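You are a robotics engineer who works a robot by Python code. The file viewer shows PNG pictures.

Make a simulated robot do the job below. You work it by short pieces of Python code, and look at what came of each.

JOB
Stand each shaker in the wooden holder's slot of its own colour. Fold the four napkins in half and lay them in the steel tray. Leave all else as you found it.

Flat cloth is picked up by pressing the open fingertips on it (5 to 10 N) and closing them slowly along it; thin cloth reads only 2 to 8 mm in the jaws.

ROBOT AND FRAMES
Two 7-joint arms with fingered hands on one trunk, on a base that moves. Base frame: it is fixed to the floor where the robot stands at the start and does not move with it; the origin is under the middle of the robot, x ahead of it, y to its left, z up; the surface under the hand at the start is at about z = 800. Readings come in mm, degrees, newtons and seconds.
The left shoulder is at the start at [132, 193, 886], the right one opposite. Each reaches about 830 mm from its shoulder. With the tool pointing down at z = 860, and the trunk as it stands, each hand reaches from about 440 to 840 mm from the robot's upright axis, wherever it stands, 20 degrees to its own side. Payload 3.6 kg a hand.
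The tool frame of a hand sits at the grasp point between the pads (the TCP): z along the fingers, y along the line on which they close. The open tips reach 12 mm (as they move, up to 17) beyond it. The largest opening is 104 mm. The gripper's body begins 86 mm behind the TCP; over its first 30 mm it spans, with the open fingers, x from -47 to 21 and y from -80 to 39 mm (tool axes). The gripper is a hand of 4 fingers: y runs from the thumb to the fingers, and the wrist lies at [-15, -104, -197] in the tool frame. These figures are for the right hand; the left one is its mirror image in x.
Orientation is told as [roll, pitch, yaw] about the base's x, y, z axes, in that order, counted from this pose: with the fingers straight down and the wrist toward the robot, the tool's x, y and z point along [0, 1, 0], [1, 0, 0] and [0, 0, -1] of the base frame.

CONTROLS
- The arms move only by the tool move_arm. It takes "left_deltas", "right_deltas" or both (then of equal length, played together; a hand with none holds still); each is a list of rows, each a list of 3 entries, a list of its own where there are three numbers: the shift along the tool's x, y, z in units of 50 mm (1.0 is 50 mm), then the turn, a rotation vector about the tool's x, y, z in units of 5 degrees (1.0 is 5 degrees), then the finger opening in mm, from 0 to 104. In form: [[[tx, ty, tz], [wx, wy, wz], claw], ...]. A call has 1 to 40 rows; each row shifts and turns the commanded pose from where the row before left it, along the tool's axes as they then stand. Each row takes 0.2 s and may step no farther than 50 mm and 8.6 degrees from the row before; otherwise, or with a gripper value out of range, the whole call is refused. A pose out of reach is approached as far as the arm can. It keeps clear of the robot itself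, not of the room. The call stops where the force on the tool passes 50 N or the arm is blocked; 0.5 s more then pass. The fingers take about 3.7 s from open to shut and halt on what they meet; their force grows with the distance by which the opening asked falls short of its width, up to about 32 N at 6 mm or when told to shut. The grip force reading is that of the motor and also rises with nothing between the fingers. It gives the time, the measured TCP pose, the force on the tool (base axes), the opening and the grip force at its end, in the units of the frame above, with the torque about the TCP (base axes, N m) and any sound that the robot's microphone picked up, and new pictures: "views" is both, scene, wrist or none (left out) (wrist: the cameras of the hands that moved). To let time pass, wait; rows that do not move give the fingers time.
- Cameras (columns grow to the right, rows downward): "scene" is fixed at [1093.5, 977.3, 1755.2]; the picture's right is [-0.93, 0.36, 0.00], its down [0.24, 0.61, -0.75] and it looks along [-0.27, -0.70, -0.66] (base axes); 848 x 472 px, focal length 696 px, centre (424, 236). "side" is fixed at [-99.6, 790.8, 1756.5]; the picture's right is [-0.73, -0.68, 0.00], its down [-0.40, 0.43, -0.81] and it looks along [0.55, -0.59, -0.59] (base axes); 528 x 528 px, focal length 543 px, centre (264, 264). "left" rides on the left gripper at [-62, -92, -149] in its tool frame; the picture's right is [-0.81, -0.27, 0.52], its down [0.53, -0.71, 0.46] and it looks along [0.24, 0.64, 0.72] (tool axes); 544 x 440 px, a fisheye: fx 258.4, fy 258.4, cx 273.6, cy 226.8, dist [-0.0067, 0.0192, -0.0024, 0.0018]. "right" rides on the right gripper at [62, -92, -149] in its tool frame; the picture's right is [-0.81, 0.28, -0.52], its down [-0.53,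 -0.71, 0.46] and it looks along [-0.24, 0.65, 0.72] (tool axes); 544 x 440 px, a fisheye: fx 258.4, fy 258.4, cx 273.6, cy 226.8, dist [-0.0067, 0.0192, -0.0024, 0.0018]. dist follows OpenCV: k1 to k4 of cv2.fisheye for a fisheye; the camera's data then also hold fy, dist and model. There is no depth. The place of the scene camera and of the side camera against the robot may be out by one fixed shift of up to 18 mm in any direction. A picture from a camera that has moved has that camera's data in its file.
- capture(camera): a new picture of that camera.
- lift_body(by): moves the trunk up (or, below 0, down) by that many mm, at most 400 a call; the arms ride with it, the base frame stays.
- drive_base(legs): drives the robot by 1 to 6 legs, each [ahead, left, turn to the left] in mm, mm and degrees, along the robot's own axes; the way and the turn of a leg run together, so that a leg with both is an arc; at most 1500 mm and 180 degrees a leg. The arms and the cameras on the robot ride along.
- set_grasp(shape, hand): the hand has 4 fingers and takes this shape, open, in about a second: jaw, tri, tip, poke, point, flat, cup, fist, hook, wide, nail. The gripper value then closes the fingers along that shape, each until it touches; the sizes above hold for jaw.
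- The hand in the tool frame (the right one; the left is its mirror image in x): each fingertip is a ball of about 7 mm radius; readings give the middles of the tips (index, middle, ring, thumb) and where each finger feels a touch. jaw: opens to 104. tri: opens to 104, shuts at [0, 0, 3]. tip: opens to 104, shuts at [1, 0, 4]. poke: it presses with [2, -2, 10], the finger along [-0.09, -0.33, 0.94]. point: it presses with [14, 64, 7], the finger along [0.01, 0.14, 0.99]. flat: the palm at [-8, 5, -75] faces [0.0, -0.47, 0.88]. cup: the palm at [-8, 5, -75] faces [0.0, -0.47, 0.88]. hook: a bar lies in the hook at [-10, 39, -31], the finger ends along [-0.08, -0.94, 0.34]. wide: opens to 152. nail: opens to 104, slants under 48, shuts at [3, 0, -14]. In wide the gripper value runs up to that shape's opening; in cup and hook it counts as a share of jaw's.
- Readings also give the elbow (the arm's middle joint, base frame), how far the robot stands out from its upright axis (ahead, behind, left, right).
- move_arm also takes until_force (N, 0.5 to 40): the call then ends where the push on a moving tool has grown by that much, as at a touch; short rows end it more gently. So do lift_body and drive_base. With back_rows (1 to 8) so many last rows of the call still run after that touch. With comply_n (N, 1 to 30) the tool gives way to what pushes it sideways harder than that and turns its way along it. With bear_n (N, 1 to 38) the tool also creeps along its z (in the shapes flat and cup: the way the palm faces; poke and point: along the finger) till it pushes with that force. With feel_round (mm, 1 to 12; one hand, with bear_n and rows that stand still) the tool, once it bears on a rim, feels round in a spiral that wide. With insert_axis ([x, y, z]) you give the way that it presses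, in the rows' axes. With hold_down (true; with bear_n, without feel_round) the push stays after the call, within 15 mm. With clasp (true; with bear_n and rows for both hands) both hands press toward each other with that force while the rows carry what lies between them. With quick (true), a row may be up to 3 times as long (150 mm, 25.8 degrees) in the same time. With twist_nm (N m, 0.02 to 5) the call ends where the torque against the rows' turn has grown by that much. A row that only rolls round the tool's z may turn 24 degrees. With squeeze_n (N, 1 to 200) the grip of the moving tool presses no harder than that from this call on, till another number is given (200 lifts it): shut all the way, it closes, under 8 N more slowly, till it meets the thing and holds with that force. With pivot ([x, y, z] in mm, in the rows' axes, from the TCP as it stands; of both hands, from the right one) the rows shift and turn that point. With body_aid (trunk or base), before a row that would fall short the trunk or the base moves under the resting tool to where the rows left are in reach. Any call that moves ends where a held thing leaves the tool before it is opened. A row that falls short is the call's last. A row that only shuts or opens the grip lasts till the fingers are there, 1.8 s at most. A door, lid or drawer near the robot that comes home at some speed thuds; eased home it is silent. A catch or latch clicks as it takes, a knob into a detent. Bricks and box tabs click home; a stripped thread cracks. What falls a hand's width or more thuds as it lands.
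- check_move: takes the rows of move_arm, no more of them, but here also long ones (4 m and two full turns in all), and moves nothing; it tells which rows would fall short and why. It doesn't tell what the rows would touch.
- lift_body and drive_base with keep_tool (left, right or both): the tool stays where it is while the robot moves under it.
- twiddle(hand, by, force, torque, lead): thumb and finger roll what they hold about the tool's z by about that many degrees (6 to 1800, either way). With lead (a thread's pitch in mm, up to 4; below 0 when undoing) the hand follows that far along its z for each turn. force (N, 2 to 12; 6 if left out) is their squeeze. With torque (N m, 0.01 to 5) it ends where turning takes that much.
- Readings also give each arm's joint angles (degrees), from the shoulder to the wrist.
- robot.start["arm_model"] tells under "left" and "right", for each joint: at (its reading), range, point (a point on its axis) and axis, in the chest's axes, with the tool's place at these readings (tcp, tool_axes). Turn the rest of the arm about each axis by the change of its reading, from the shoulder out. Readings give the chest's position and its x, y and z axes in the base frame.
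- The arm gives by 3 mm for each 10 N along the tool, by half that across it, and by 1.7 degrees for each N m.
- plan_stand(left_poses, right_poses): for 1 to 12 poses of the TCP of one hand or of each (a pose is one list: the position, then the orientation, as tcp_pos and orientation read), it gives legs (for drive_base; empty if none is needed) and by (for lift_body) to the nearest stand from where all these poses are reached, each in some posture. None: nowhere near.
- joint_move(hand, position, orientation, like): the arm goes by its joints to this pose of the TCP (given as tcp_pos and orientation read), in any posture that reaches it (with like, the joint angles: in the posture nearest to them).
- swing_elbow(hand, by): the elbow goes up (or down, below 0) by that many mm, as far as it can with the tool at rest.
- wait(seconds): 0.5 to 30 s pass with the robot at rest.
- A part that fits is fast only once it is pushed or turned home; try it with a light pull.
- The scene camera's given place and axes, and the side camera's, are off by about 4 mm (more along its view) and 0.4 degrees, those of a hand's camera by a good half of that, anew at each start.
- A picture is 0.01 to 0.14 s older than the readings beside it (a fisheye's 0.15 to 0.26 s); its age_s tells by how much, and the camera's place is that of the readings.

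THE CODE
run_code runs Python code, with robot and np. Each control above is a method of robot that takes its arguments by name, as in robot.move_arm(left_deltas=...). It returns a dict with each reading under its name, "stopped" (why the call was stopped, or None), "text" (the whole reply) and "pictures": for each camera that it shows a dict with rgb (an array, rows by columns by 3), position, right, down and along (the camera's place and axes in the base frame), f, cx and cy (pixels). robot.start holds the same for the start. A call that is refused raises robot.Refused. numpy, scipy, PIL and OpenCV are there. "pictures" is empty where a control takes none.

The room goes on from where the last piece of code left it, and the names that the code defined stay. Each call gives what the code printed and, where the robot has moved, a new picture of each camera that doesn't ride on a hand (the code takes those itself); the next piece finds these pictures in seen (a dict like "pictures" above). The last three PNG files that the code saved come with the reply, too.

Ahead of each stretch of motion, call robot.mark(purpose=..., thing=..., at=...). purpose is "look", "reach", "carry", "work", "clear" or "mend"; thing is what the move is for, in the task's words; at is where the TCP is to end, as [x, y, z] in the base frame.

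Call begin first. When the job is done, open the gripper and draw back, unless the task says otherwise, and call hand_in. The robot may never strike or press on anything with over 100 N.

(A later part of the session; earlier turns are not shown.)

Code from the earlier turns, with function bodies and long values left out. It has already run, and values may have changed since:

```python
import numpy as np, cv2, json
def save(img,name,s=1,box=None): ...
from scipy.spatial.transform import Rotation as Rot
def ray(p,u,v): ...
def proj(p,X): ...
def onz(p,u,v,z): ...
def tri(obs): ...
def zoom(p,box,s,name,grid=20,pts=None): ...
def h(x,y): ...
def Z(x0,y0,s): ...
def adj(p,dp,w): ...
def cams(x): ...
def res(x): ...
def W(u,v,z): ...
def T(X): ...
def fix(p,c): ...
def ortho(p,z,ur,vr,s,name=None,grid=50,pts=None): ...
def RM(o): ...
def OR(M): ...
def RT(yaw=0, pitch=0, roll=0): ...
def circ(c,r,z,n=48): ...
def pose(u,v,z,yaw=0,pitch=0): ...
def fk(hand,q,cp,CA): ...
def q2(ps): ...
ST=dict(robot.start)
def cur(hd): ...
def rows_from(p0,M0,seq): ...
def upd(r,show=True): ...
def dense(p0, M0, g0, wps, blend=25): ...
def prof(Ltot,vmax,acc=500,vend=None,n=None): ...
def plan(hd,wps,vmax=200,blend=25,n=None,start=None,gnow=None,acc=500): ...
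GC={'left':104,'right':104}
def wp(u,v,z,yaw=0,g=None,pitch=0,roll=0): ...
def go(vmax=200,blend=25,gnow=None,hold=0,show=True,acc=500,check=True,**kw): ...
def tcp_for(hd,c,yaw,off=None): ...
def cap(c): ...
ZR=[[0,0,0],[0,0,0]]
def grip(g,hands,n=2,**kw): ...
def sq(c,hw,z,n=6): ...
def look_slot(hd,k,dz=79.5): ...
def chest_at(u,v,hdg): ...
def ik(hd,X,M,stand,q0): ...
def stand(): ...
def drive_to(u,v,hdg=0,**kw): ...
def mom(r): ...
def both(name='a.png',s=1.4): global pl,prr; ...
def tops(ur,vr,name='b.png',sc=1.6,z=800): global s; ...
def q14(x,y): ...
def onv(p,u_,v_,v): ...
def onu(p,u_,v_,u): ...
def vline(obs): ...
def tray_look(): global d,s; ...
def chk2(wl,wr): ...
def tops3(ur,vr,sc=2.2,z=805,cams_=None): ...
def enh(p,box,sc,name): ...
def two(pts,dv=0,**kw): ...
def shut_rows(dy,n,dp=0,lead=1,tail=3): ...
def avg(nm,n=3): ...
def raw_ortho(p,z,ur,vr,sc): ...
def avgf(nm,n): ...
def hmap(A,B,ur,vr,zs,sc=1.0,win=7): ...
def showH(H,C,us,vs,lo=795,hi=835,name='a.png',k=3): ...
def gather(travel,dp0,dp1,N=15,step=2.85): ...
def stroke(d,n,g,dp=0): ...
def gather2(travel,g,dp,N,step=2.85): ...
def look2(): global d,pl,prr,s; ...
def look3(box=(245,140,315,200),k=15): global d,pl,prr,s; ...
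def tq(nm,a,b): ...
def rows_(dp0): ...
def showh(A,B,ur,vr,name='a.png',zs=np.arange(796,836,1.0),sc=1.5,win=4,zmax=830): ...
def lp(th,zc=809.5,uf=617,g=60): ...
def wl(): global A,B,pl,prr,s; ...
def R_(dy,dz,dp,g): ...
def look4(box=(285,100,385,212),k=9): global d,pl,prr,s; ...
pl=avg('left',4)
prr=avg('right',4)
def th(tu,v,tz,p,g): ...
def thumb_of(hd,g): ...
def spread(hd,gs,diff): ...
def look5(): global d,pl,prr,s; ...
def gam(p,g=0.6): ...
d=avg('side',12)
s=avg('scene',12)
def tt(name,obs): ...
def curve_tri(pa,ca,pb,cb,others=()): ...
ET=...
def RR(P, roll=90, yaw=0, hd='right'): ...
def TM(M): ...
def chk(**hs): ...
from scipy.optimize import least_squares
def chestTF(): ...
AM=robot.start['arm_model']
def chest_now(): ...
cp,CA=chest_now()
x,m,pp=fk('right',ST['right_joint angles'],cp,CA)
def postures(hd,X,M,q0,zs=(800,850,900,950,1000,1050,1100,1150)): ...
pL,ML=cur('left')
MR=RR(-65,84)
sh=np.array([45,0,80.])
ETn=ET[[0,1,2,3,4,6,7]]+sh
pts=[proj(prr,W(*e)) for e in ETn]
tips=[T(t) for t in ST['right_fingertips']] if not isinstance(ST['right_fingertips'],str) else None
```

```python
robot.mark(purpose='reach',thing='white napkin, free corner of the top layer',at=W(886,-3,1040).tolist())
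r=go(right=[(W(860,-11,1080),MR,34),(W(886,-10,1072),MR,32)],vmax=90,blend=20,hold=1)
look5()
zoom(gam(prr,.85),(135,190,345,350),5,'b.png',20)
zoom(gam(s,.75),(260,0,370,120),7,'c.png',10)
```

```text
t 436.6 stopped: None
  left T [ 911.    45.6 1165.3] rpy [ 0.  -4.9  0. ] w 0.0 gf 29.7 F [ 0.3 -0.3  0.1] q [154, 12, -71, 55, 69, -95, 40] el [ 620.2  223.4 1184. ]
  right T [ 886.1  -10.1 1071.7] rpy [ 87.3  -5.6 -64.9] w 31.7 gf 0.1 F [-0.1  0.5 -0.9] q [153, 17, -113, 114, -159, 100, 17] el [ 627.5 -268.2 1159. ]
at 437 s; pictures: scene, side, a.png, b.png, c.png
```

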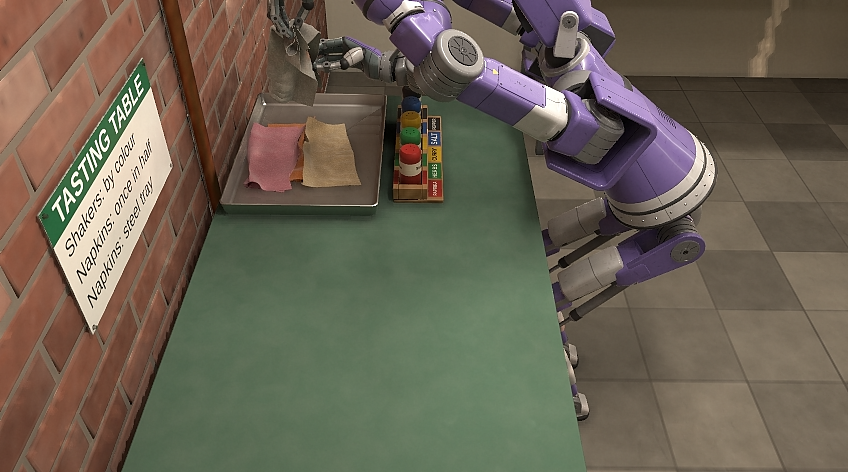

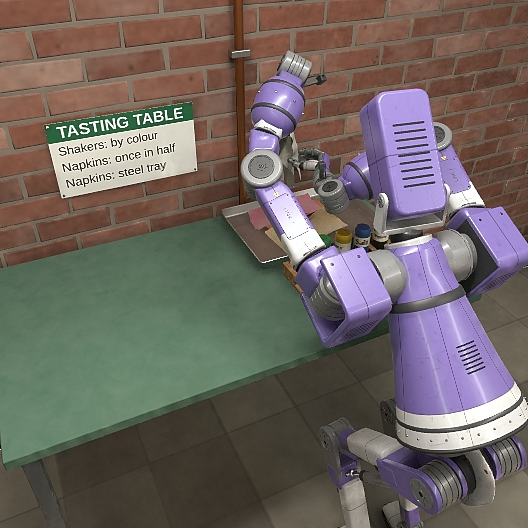

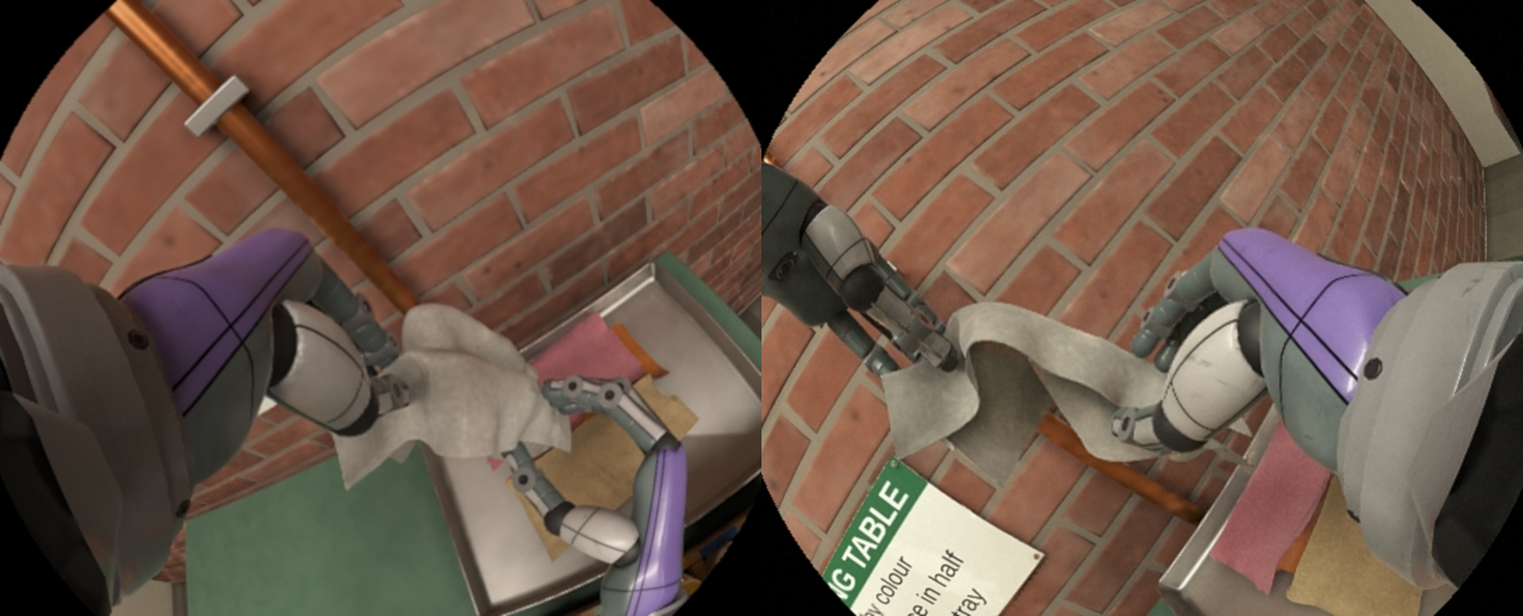

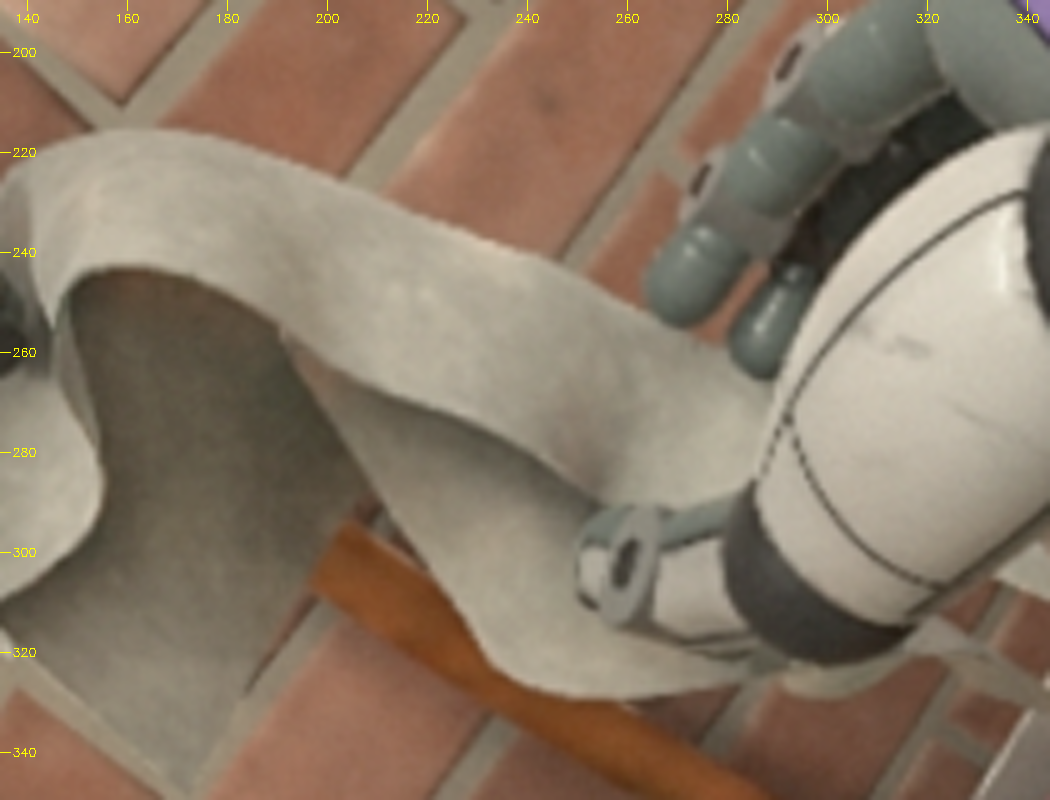

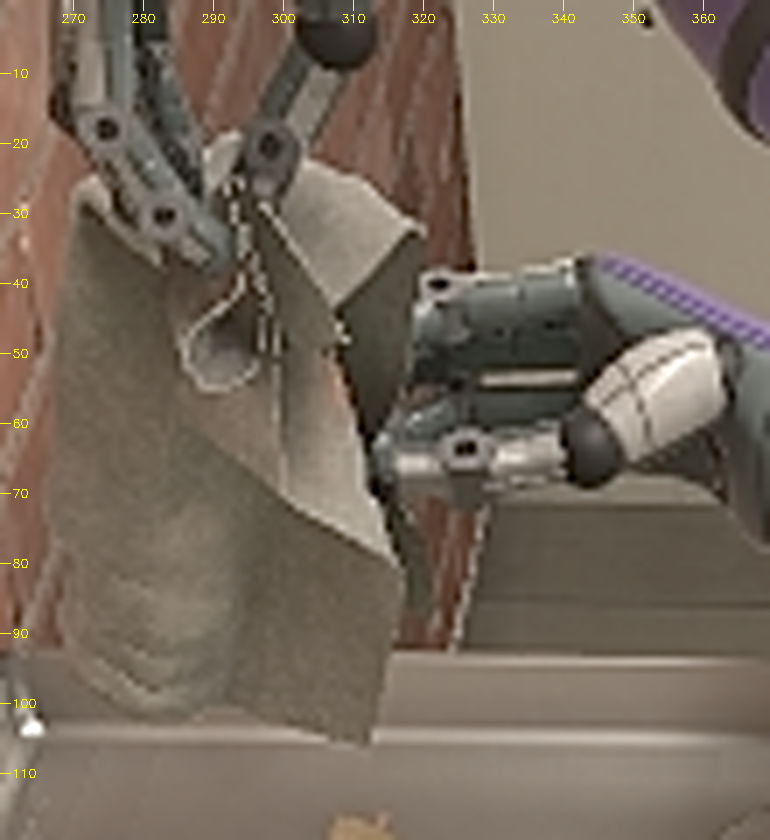

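```python
pR,MRn=cur('right'); tp=[pR+MRn@np.array(t) for t in ST['right_fingertips']]
print([T(t) for t in tp])
zoom(gam(pl,.9),(310,240,450,370),8,'a.png',10,[proj(pl,t) for t in tp])
zoom(gam(d,.8),(270,125,330,200),12,'b.png',10,[proj(d,t) for t in tp])
zoom(gam(prr,.85),(220,250,370,350),8,'c.png',10,[proj(prr,t) for t in tp])
```

```text
[array([ 900.1,  -28.7, 1080. ]), array([ 899.8,  -30.6, 1062.9]), array([ 896.3,  -33.3, 1045.9]), array([ 878.8,   12.7, 1069.7])]
at 437 s; pictures: a.png, b.png, c.png
```

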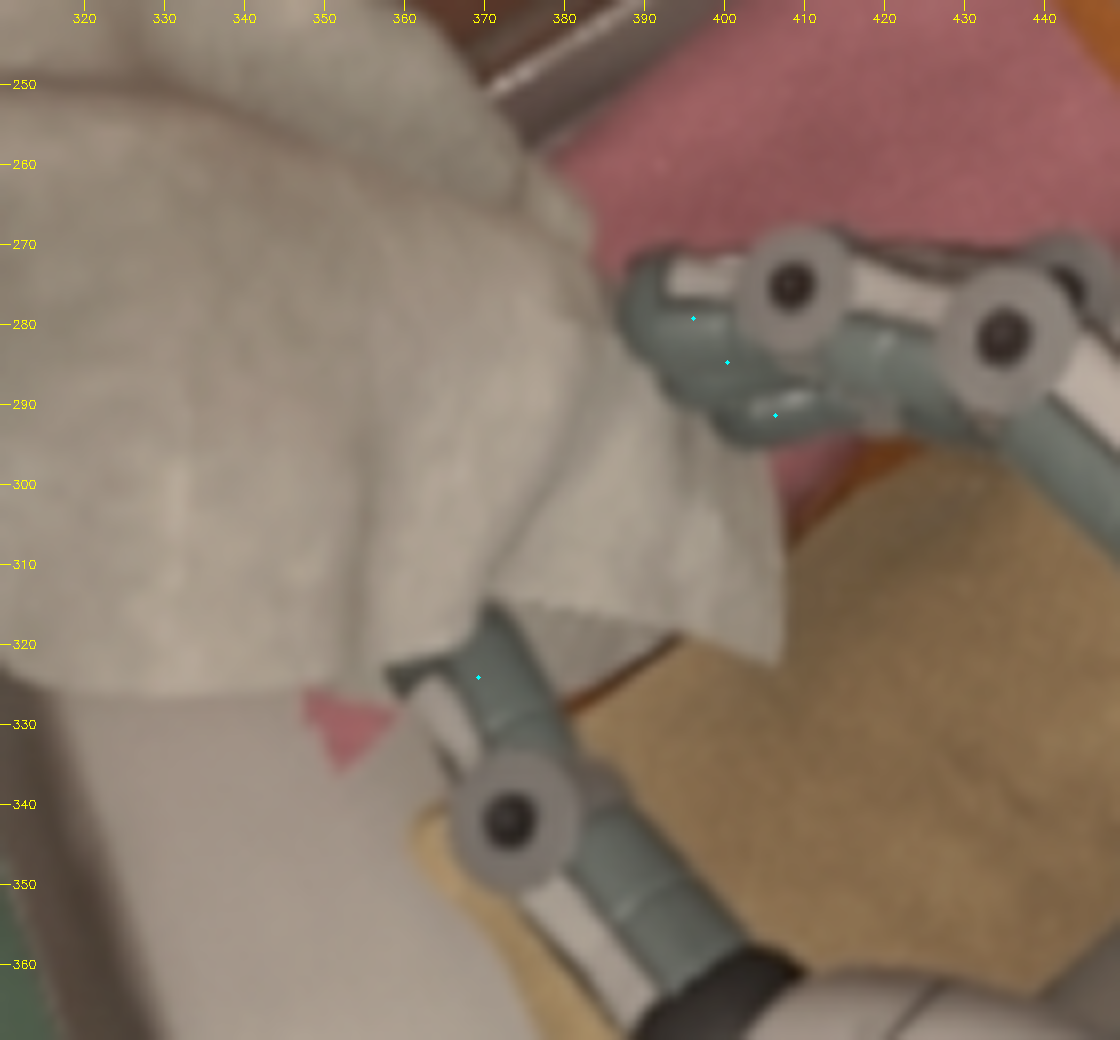

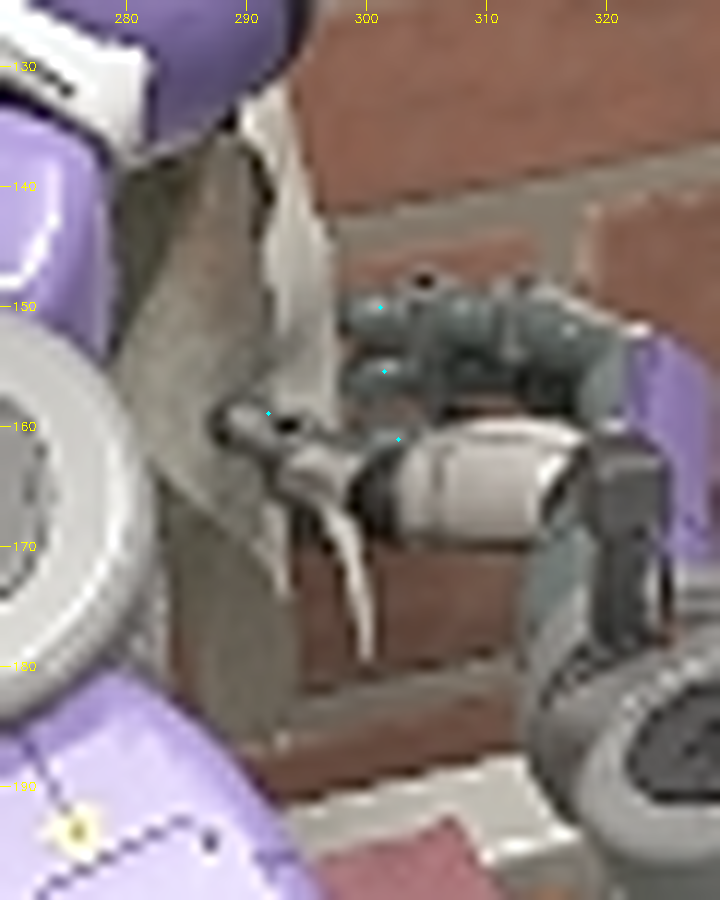

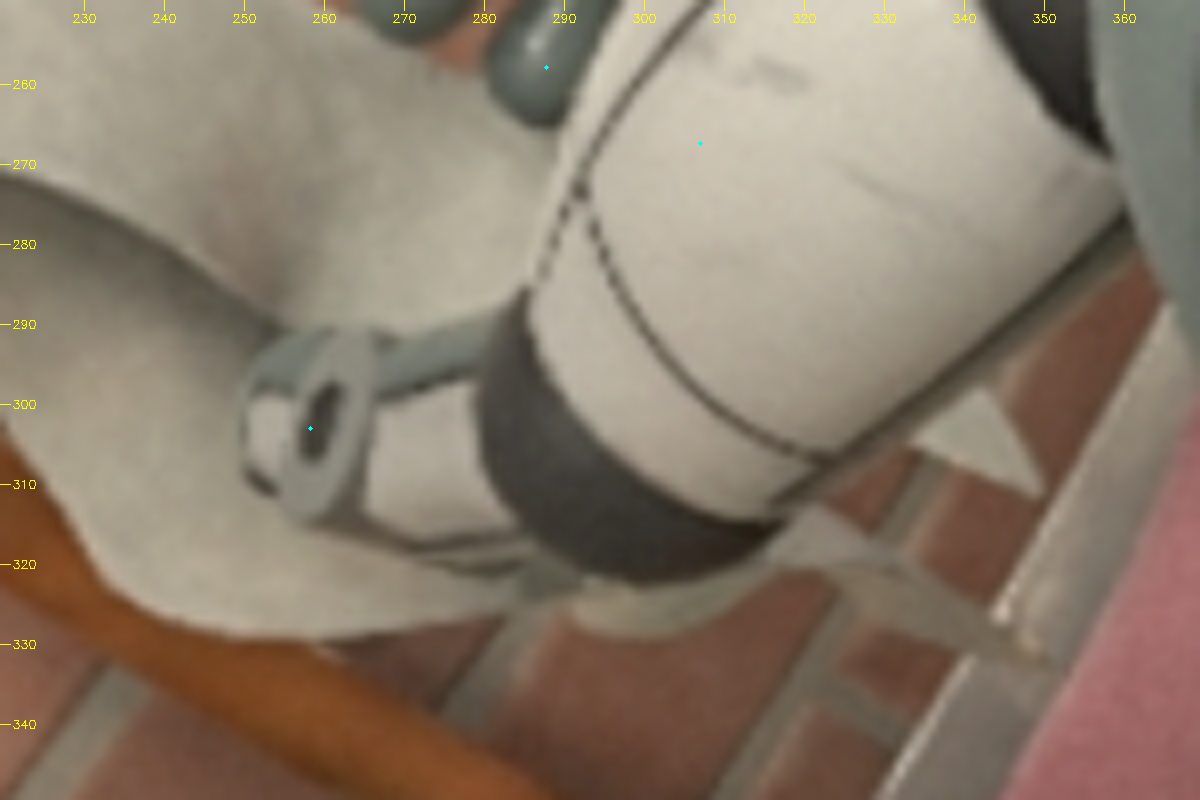

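```python
robot.mark(purpose='mend',thing='white napkin, edge into the jaw',at=W(890,-3,1070).tolist())
r=go(right=[(W(874,-3,1072),MR,46),(W(890,-2,1070),MR,46)],vmax=45,blend=5,hold=1,gnow=46)
def lk():
    global pR,MRn,tp
    look5()
    pR,MRn=cur('right'); tp=[pR+MRn@np.array(t) for t in ST['right_fingertips']]
    print([T(t) for t in tp])
    zoom(gam(pl,.9),(300,240,450,380),7,'a.png',10,[proj(pl,t) for t in tp])
    zoom(gam(d,.8),(270,125,330,200),12,'b.png',10,[proj(d,t) for t in tp])
    zoom(gam(prr,.85),(170,210,370,360),6,'c.png',10,[proj(prr,t) for t in tp])
lk()
```

```text
t 438.1 stopped: None
  left T [ 911.    45.7 1165.2] rpy [ 0.  -4.9  0.1] w 0.0 gf 30.1 F [ 0.2 -0.3  0. ] q [154, 12, -71, 55, 69, -95, 40] el [ 620.2  223.4 1184. ]
  right T [ 890.    -2.5 1069.9] rpy [ 87.4  -5.6 -64.9] w 45.0 gf 0.1 F [-0.5  0.7 -0.8] q [152, 16, -113, 113, -159, 100, 17] el [ 630.  -260.8 1156. ]
[array([ 905.7,  -27.1, 1077.9]), array([ 905.9,  -29.6, 1061.8]), array([ 903.7,  -32.1, 1044.5]), array([ 879.9,   26.7, 1066.7])]
at 439 s; pictures: scene, side, a.png, b.png, c.png
```

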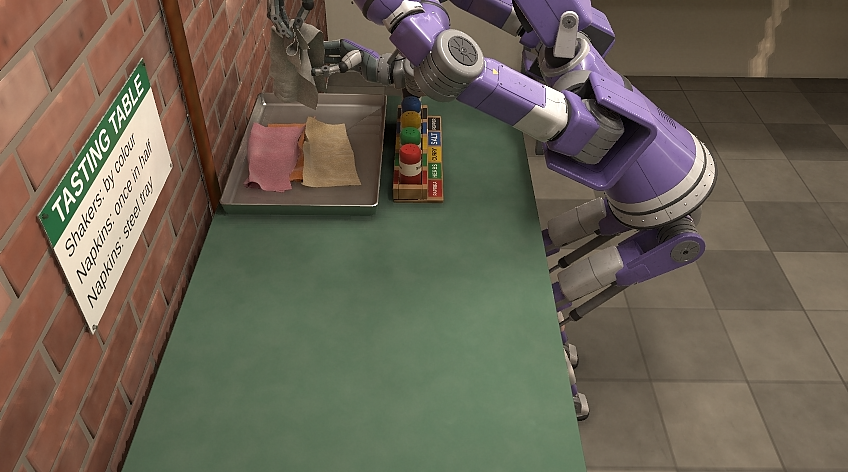

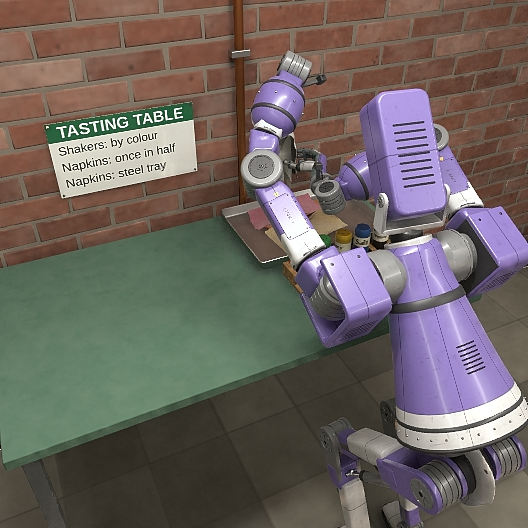

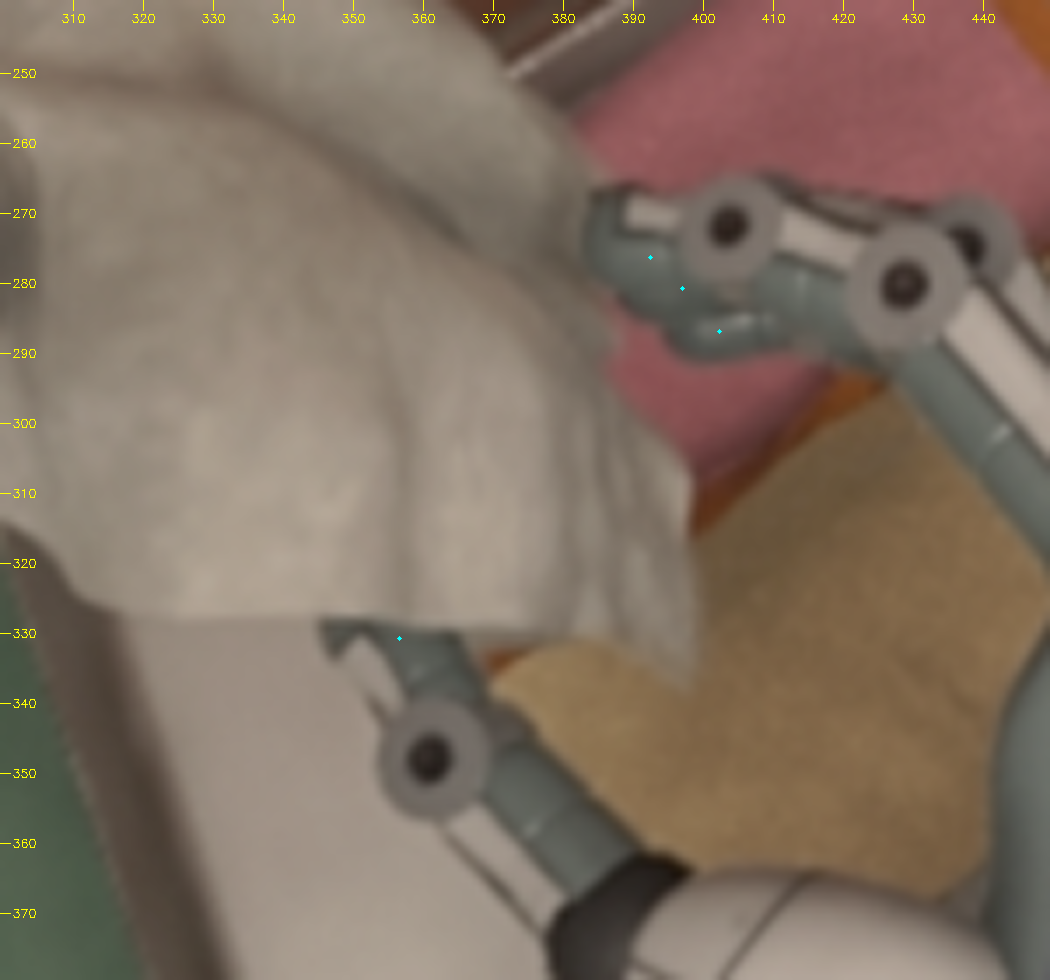

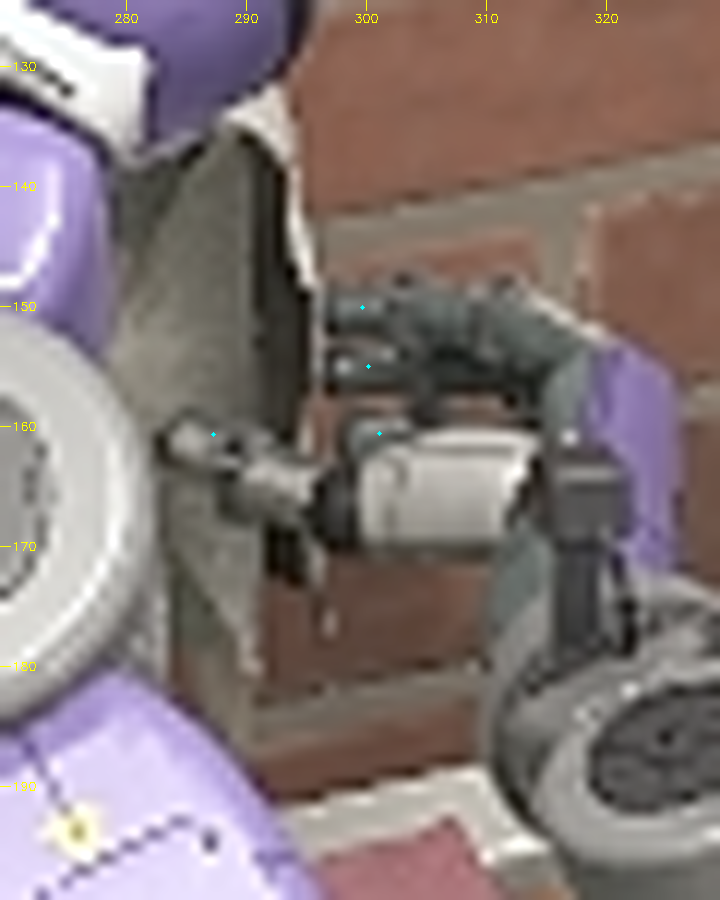

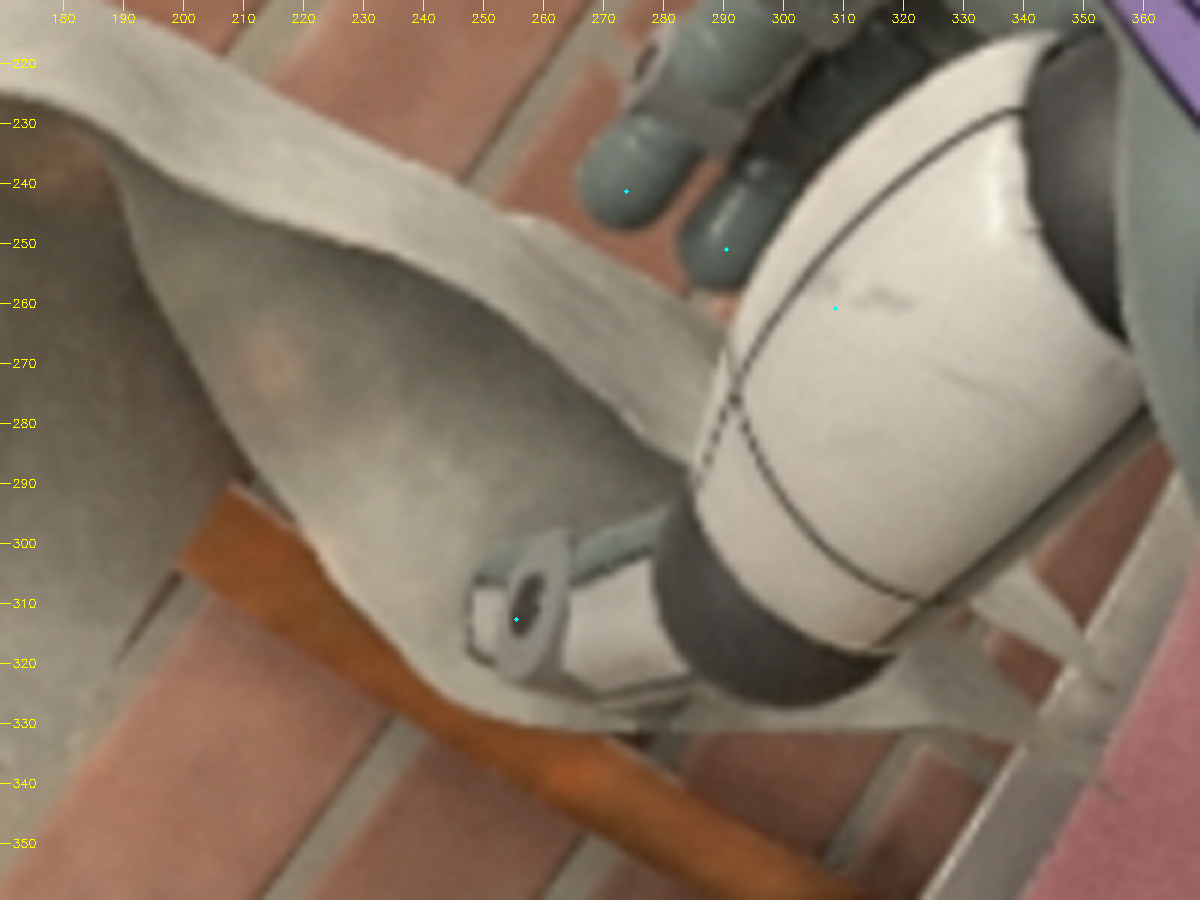

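```python
robot.mark(purpose='reach',thing='white napkin, pinch the free corner',at=W(892,-3,1041).tolist())
p0,M0=cur('right')
pts=[(891,-4,1067,38),(892,-5,1060,32),(892,-5,1052,26),(892,-4,1045,20),(892,-3,1041,0),(892,-3,1041,0)]
rows=rows_from(p0,M0,[(W(u,v,z),MR,g) for u,v,z,g in pts])+[ZR+[0]]*2
r=upd(robot.move_arm(right_deltas=rows)); GC['right']=0
mom(r)
lk()
```

```text
t 440.9 stopped: None
  left T [ 911.1   45.8 1165.2] rpy [ 0.  -4.9  0.1] w 0.0 gf 29.9 F [ 0.4 -0.7  0. ] q [153, 12, -71, 56, 69, -94, 40] el [ 621.1  223.8 1184. ]
  right T [ 892.2   -2.4 1041.4] rpy [ 87.5  -5.2 -64.9] w 0.0 gf 0.0 F [-0.7  0.6 -0.7] q [150, 14, -117, 112, -160, 100, 21] el [ 635.2 -252.4 1148. ]
   left Fz 0.0 Mu,Mv [0.086, 0.055] touch None tips [[-6.0, 8.1, 5.8], [10.1, 7.4, 5.2], [27.9, -0.1, 0.1], [-0.9, -5.5, 0.6]]
   right Fz -0.7 Mu,Mv [-0.008, -0.089] touch None tips [[5.7, 3.9, 4.2], [-11.1, 4.9, 4.9], [-27.9, -0.3, 1.6], [0.0, -10.8, 3.1]]
[array([ 897.6,   -3.6, 1047.2]), array([ 898.7,   -5.9, 1030.6]), array([ 893.5,   -4.3, 1013.5]), array([ 890.4,    8.6, 1040.3])]
at 442 s; pictures: scene, side, a.png, b.png, c.png
```

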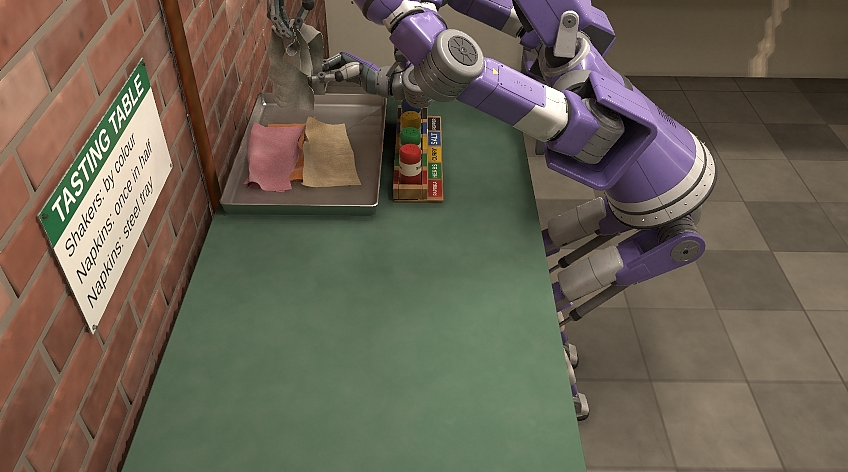

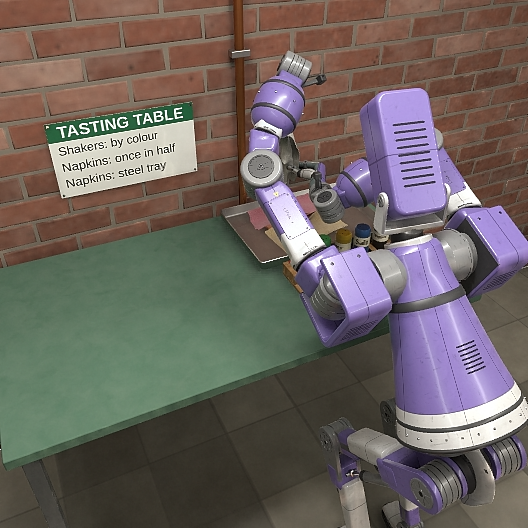

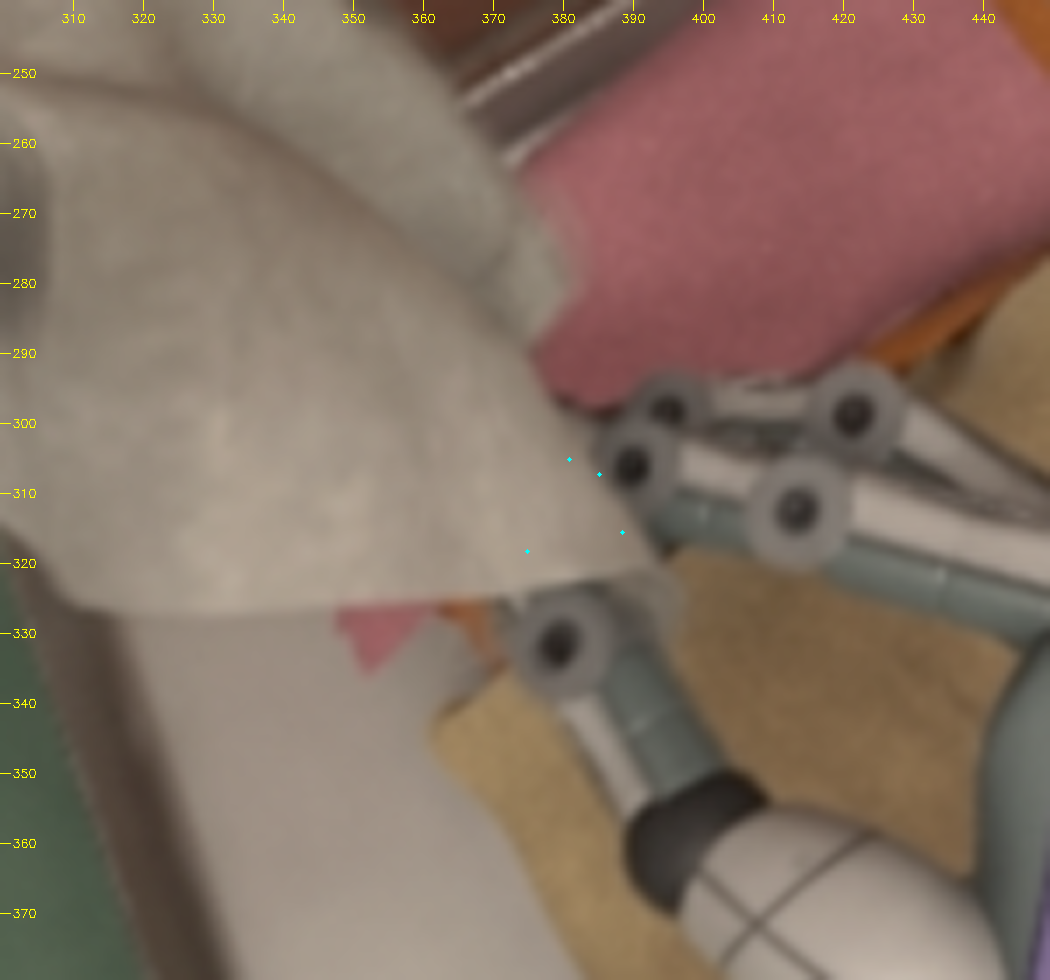

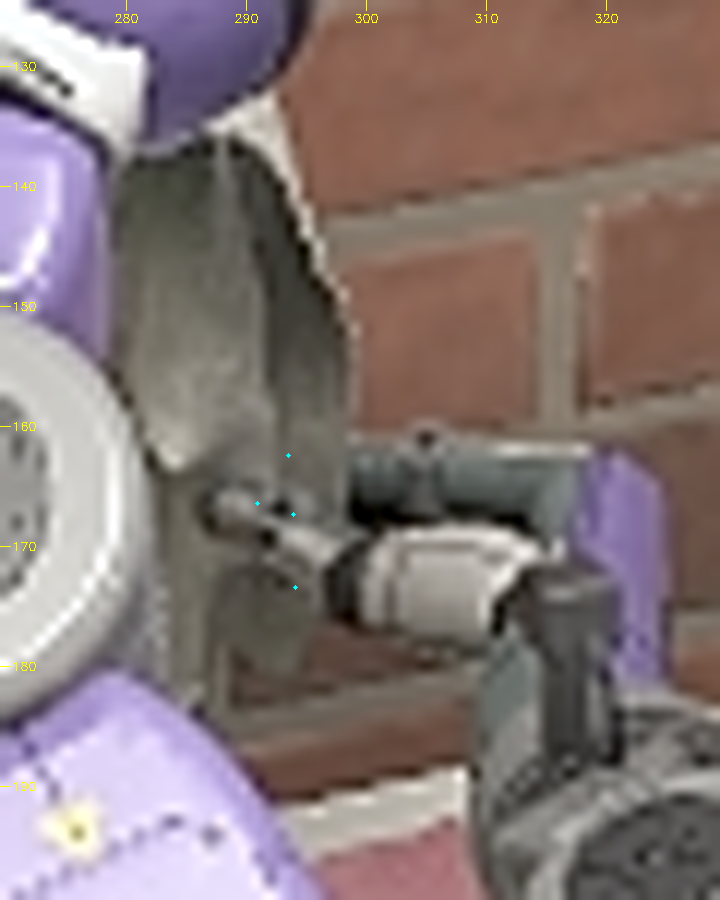

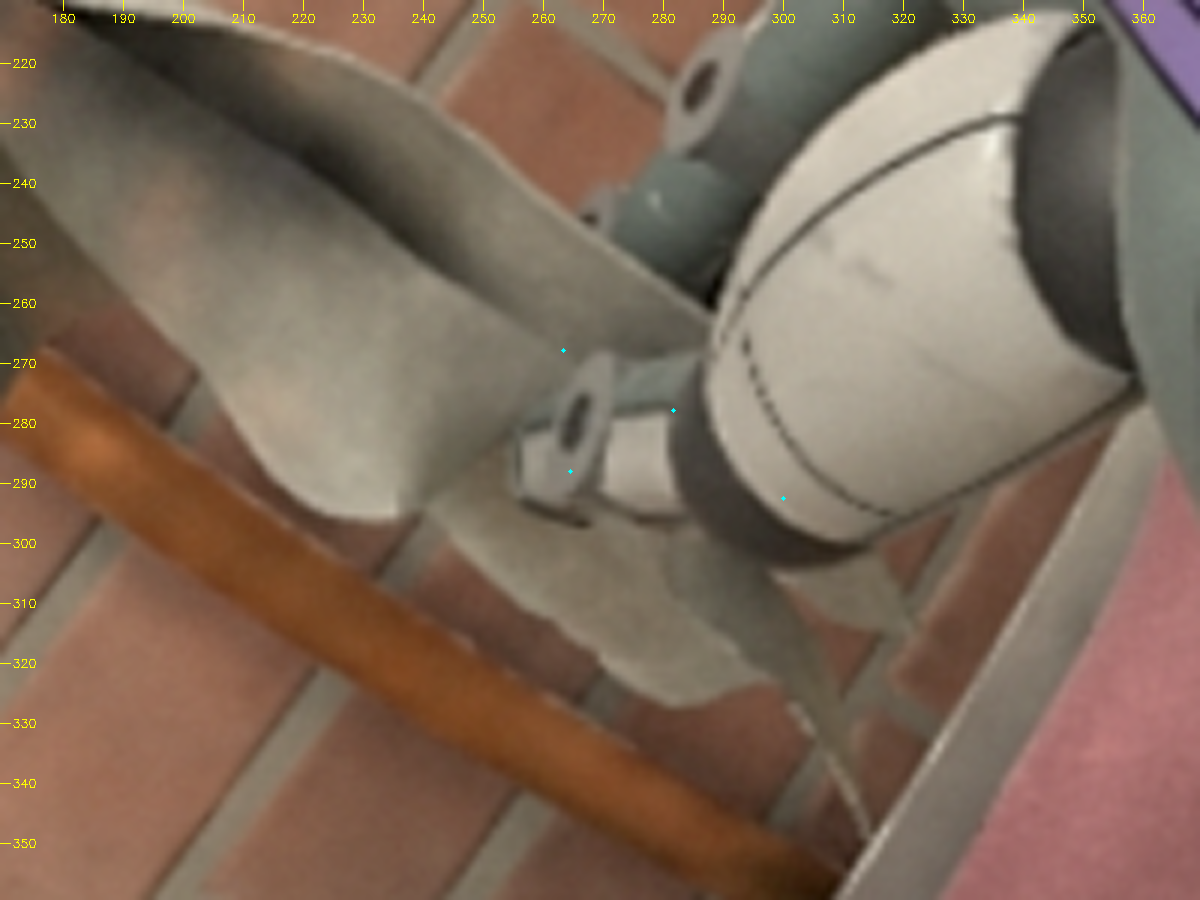

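```python
r=upd(robot.wait(seconds=0.5)); mom(r)
look5()
zoom(gam(s,.75),(260,10,370,130),7,'b.png',10)
zoom(gam(prr,.85),(120,170,370,380),5,'c.png',10)
```

```text
t 442.2 stopped: None
  left T [ 911.    45.7 1165.2] rpy [ 0.  -4.9  0.1] w 0.0 gf 30.1 F [ 0.2 -0.7  0. ] q [153, 12, -71, 56, 69, -94, 40] el [ 621.1  223.8 1184. ]
  right T [ 892.2   -2.5 1041.4] rpy [ 87.5  -5.2 -64.9] w 0.0 gf 29.9 F [-0.2  0.6 -0.6] q [150, 14, -117, 112, -160, 100, 21] el [ 635.2 -252.4 1148. ]
   left Fz 0.0 Mu,Mv [0.084, 0.033] touch None tips [[-6.0, 8.1, 5.8], [10.1, 7.4, 5.2], [27.9, -0.1, 0.1], [-0.9, -5.5, 0.6]]
   right Fz -0.6 Mu,Mv [-0.008, -0.089] touch None tips [[5.6, 3.2, 4.2], [-9.8, 4.0, 5.5], [-27.9, -0.3, 1.6], [-0.4, -10.4, 4.6]]
at 442 s; pictures: scene, side, a.png, b.png, c.png
```

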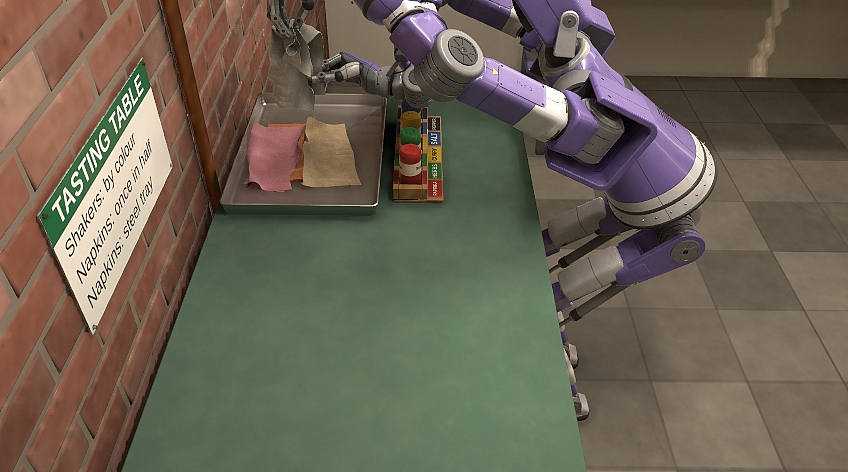

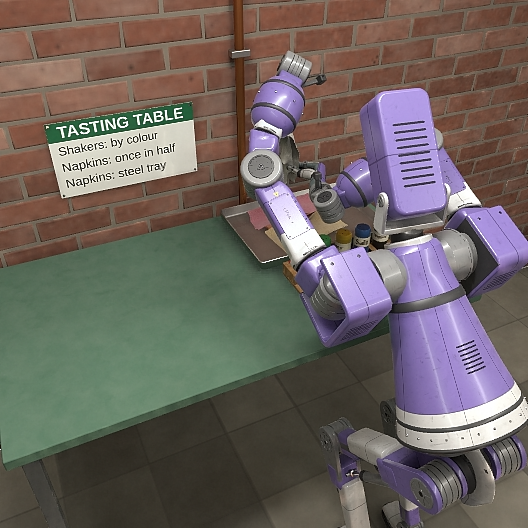

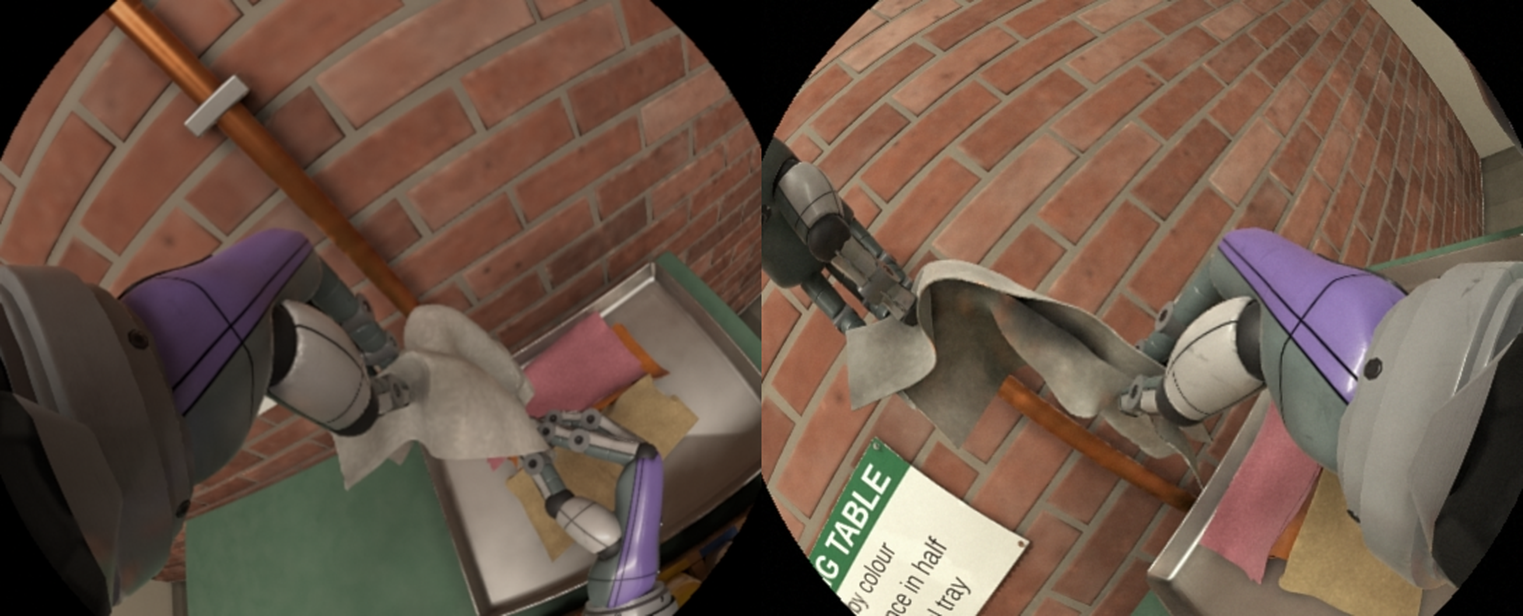

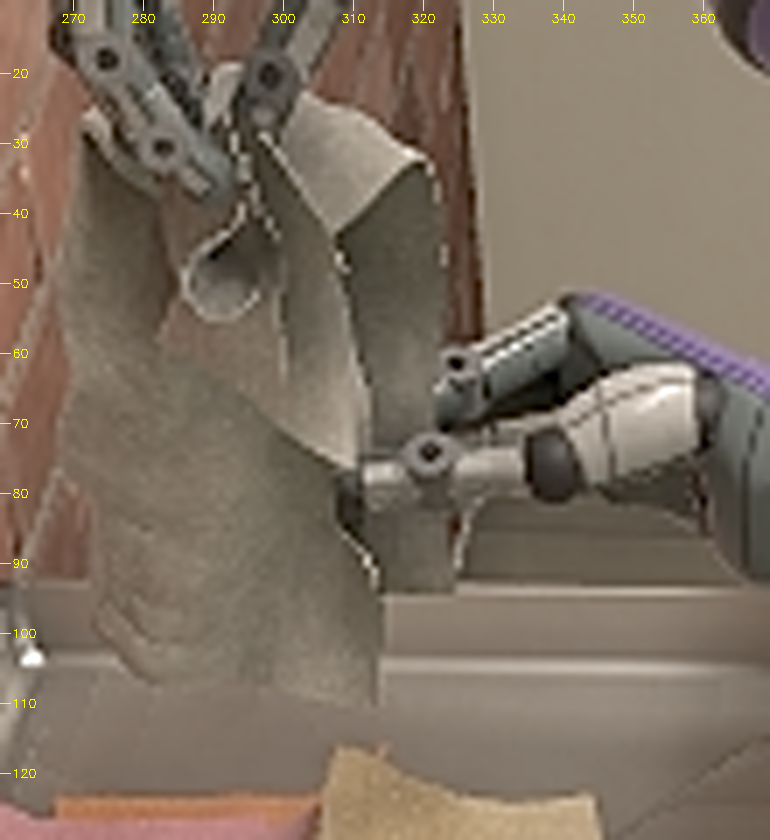

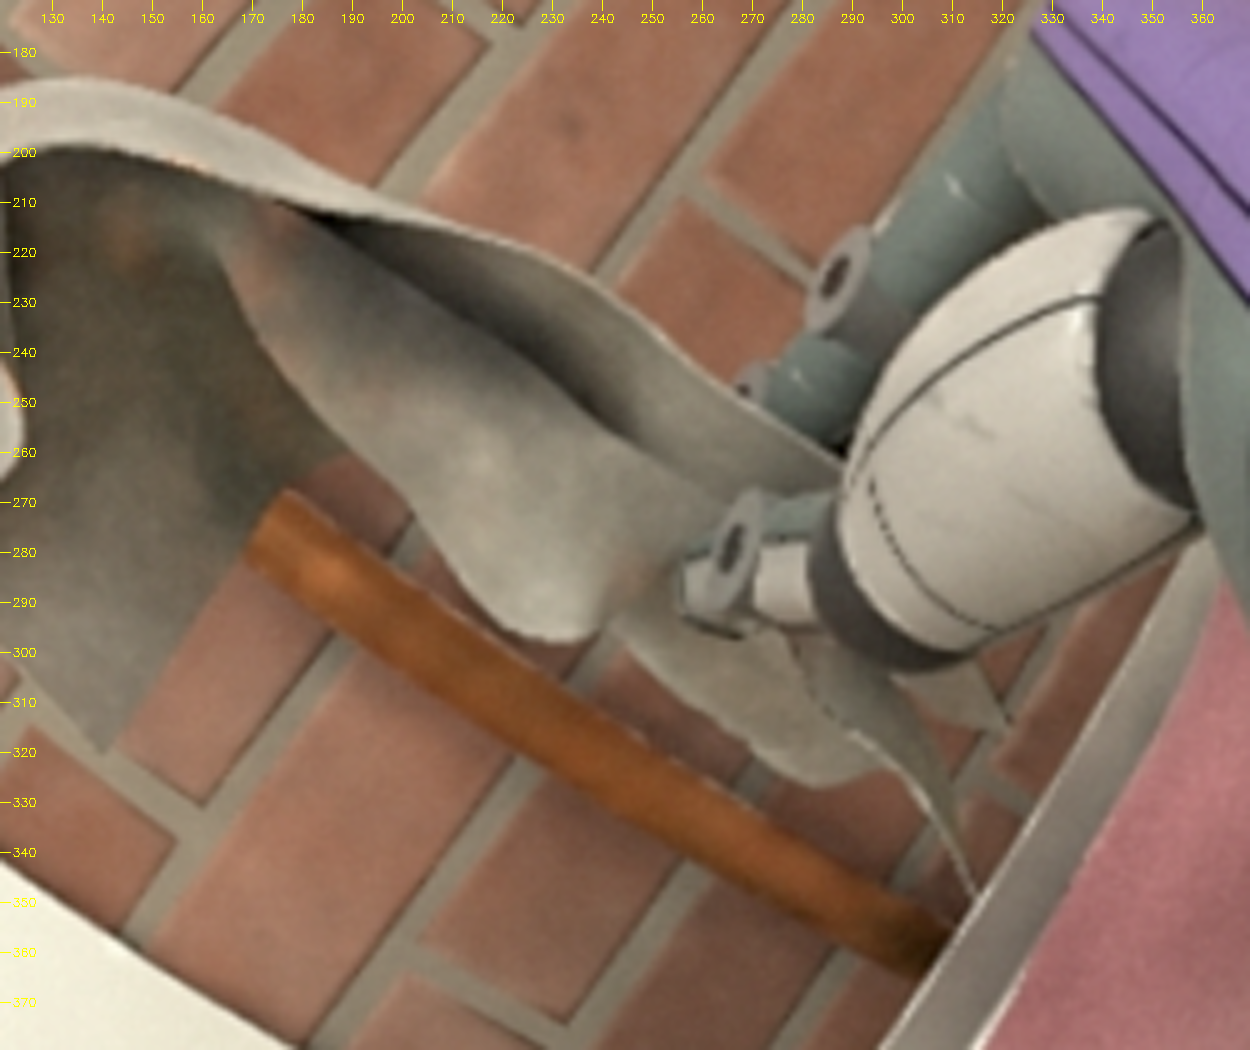

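```python
robot.mark(purpose='work',thing='white napkin: hang it from one edge',at=W(885,-88,1148).tolist())
pL,ML=cur('left')
L_=[(W(900,58,1152),ML,0),(W(891,70,1140),ML,0),(W(885,78,1130),ML,0)]
R2=[(W(889,-42,1062),RR(-50,56),0),(W(886,-74,1100),RR(-33,27),0),(W(885,-88,1148),RR(-15,0),0)]
c=chk(left=L_,right=R2)
r=go(left=L_,right=R2,vmax=170,blend=40,hold=3)
look5()
zoom(gam(s,.75),(260,0,370,150),6,'b.png',10)
zoom(gam(d,.8),(250,110,370,230),7,'c.png',10)
```

```text
16 every row is in reach
left fingertips at the last pose, as now bent (base frame): [[859.0, -256.0, 1126.0], [864.0, -241.0, 1126.0], [863.0, -222.0, 1130.0], [848.0, -248.0, 1129.0]]
right fingertips at the last pose, as now bent (base frame): [[799.0, -398.0, 1145.0], [795.0, -413.0, 1143.0], [783.0, -428.0, 1147.0], [785.0, -399.0, 1141.0]]
t 446.6 stopped: None
  left T [ 884.4   76.6 1130.7] rpy [-0.2 -4.9  0. ] w 0.0 gf 30.3 F [ 0.3 -4.3  0.7] q [149, 24, -70, 75, 70, -96, 47] el [ 619.2  284.1 1157. ]
  right T [ 884.8  -86.6 1147.3] rpy [ -0.1 -14.7   0.4] w 0.0 gf 30.7 F [ 0.1  4.3 -0.7] q [158, 28, -84, 84, -107, 85, -125] el [ 591.8 -322.8 1188. ]
at 447 s; pictures: scene, side, a.png, b.png, c.png
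```

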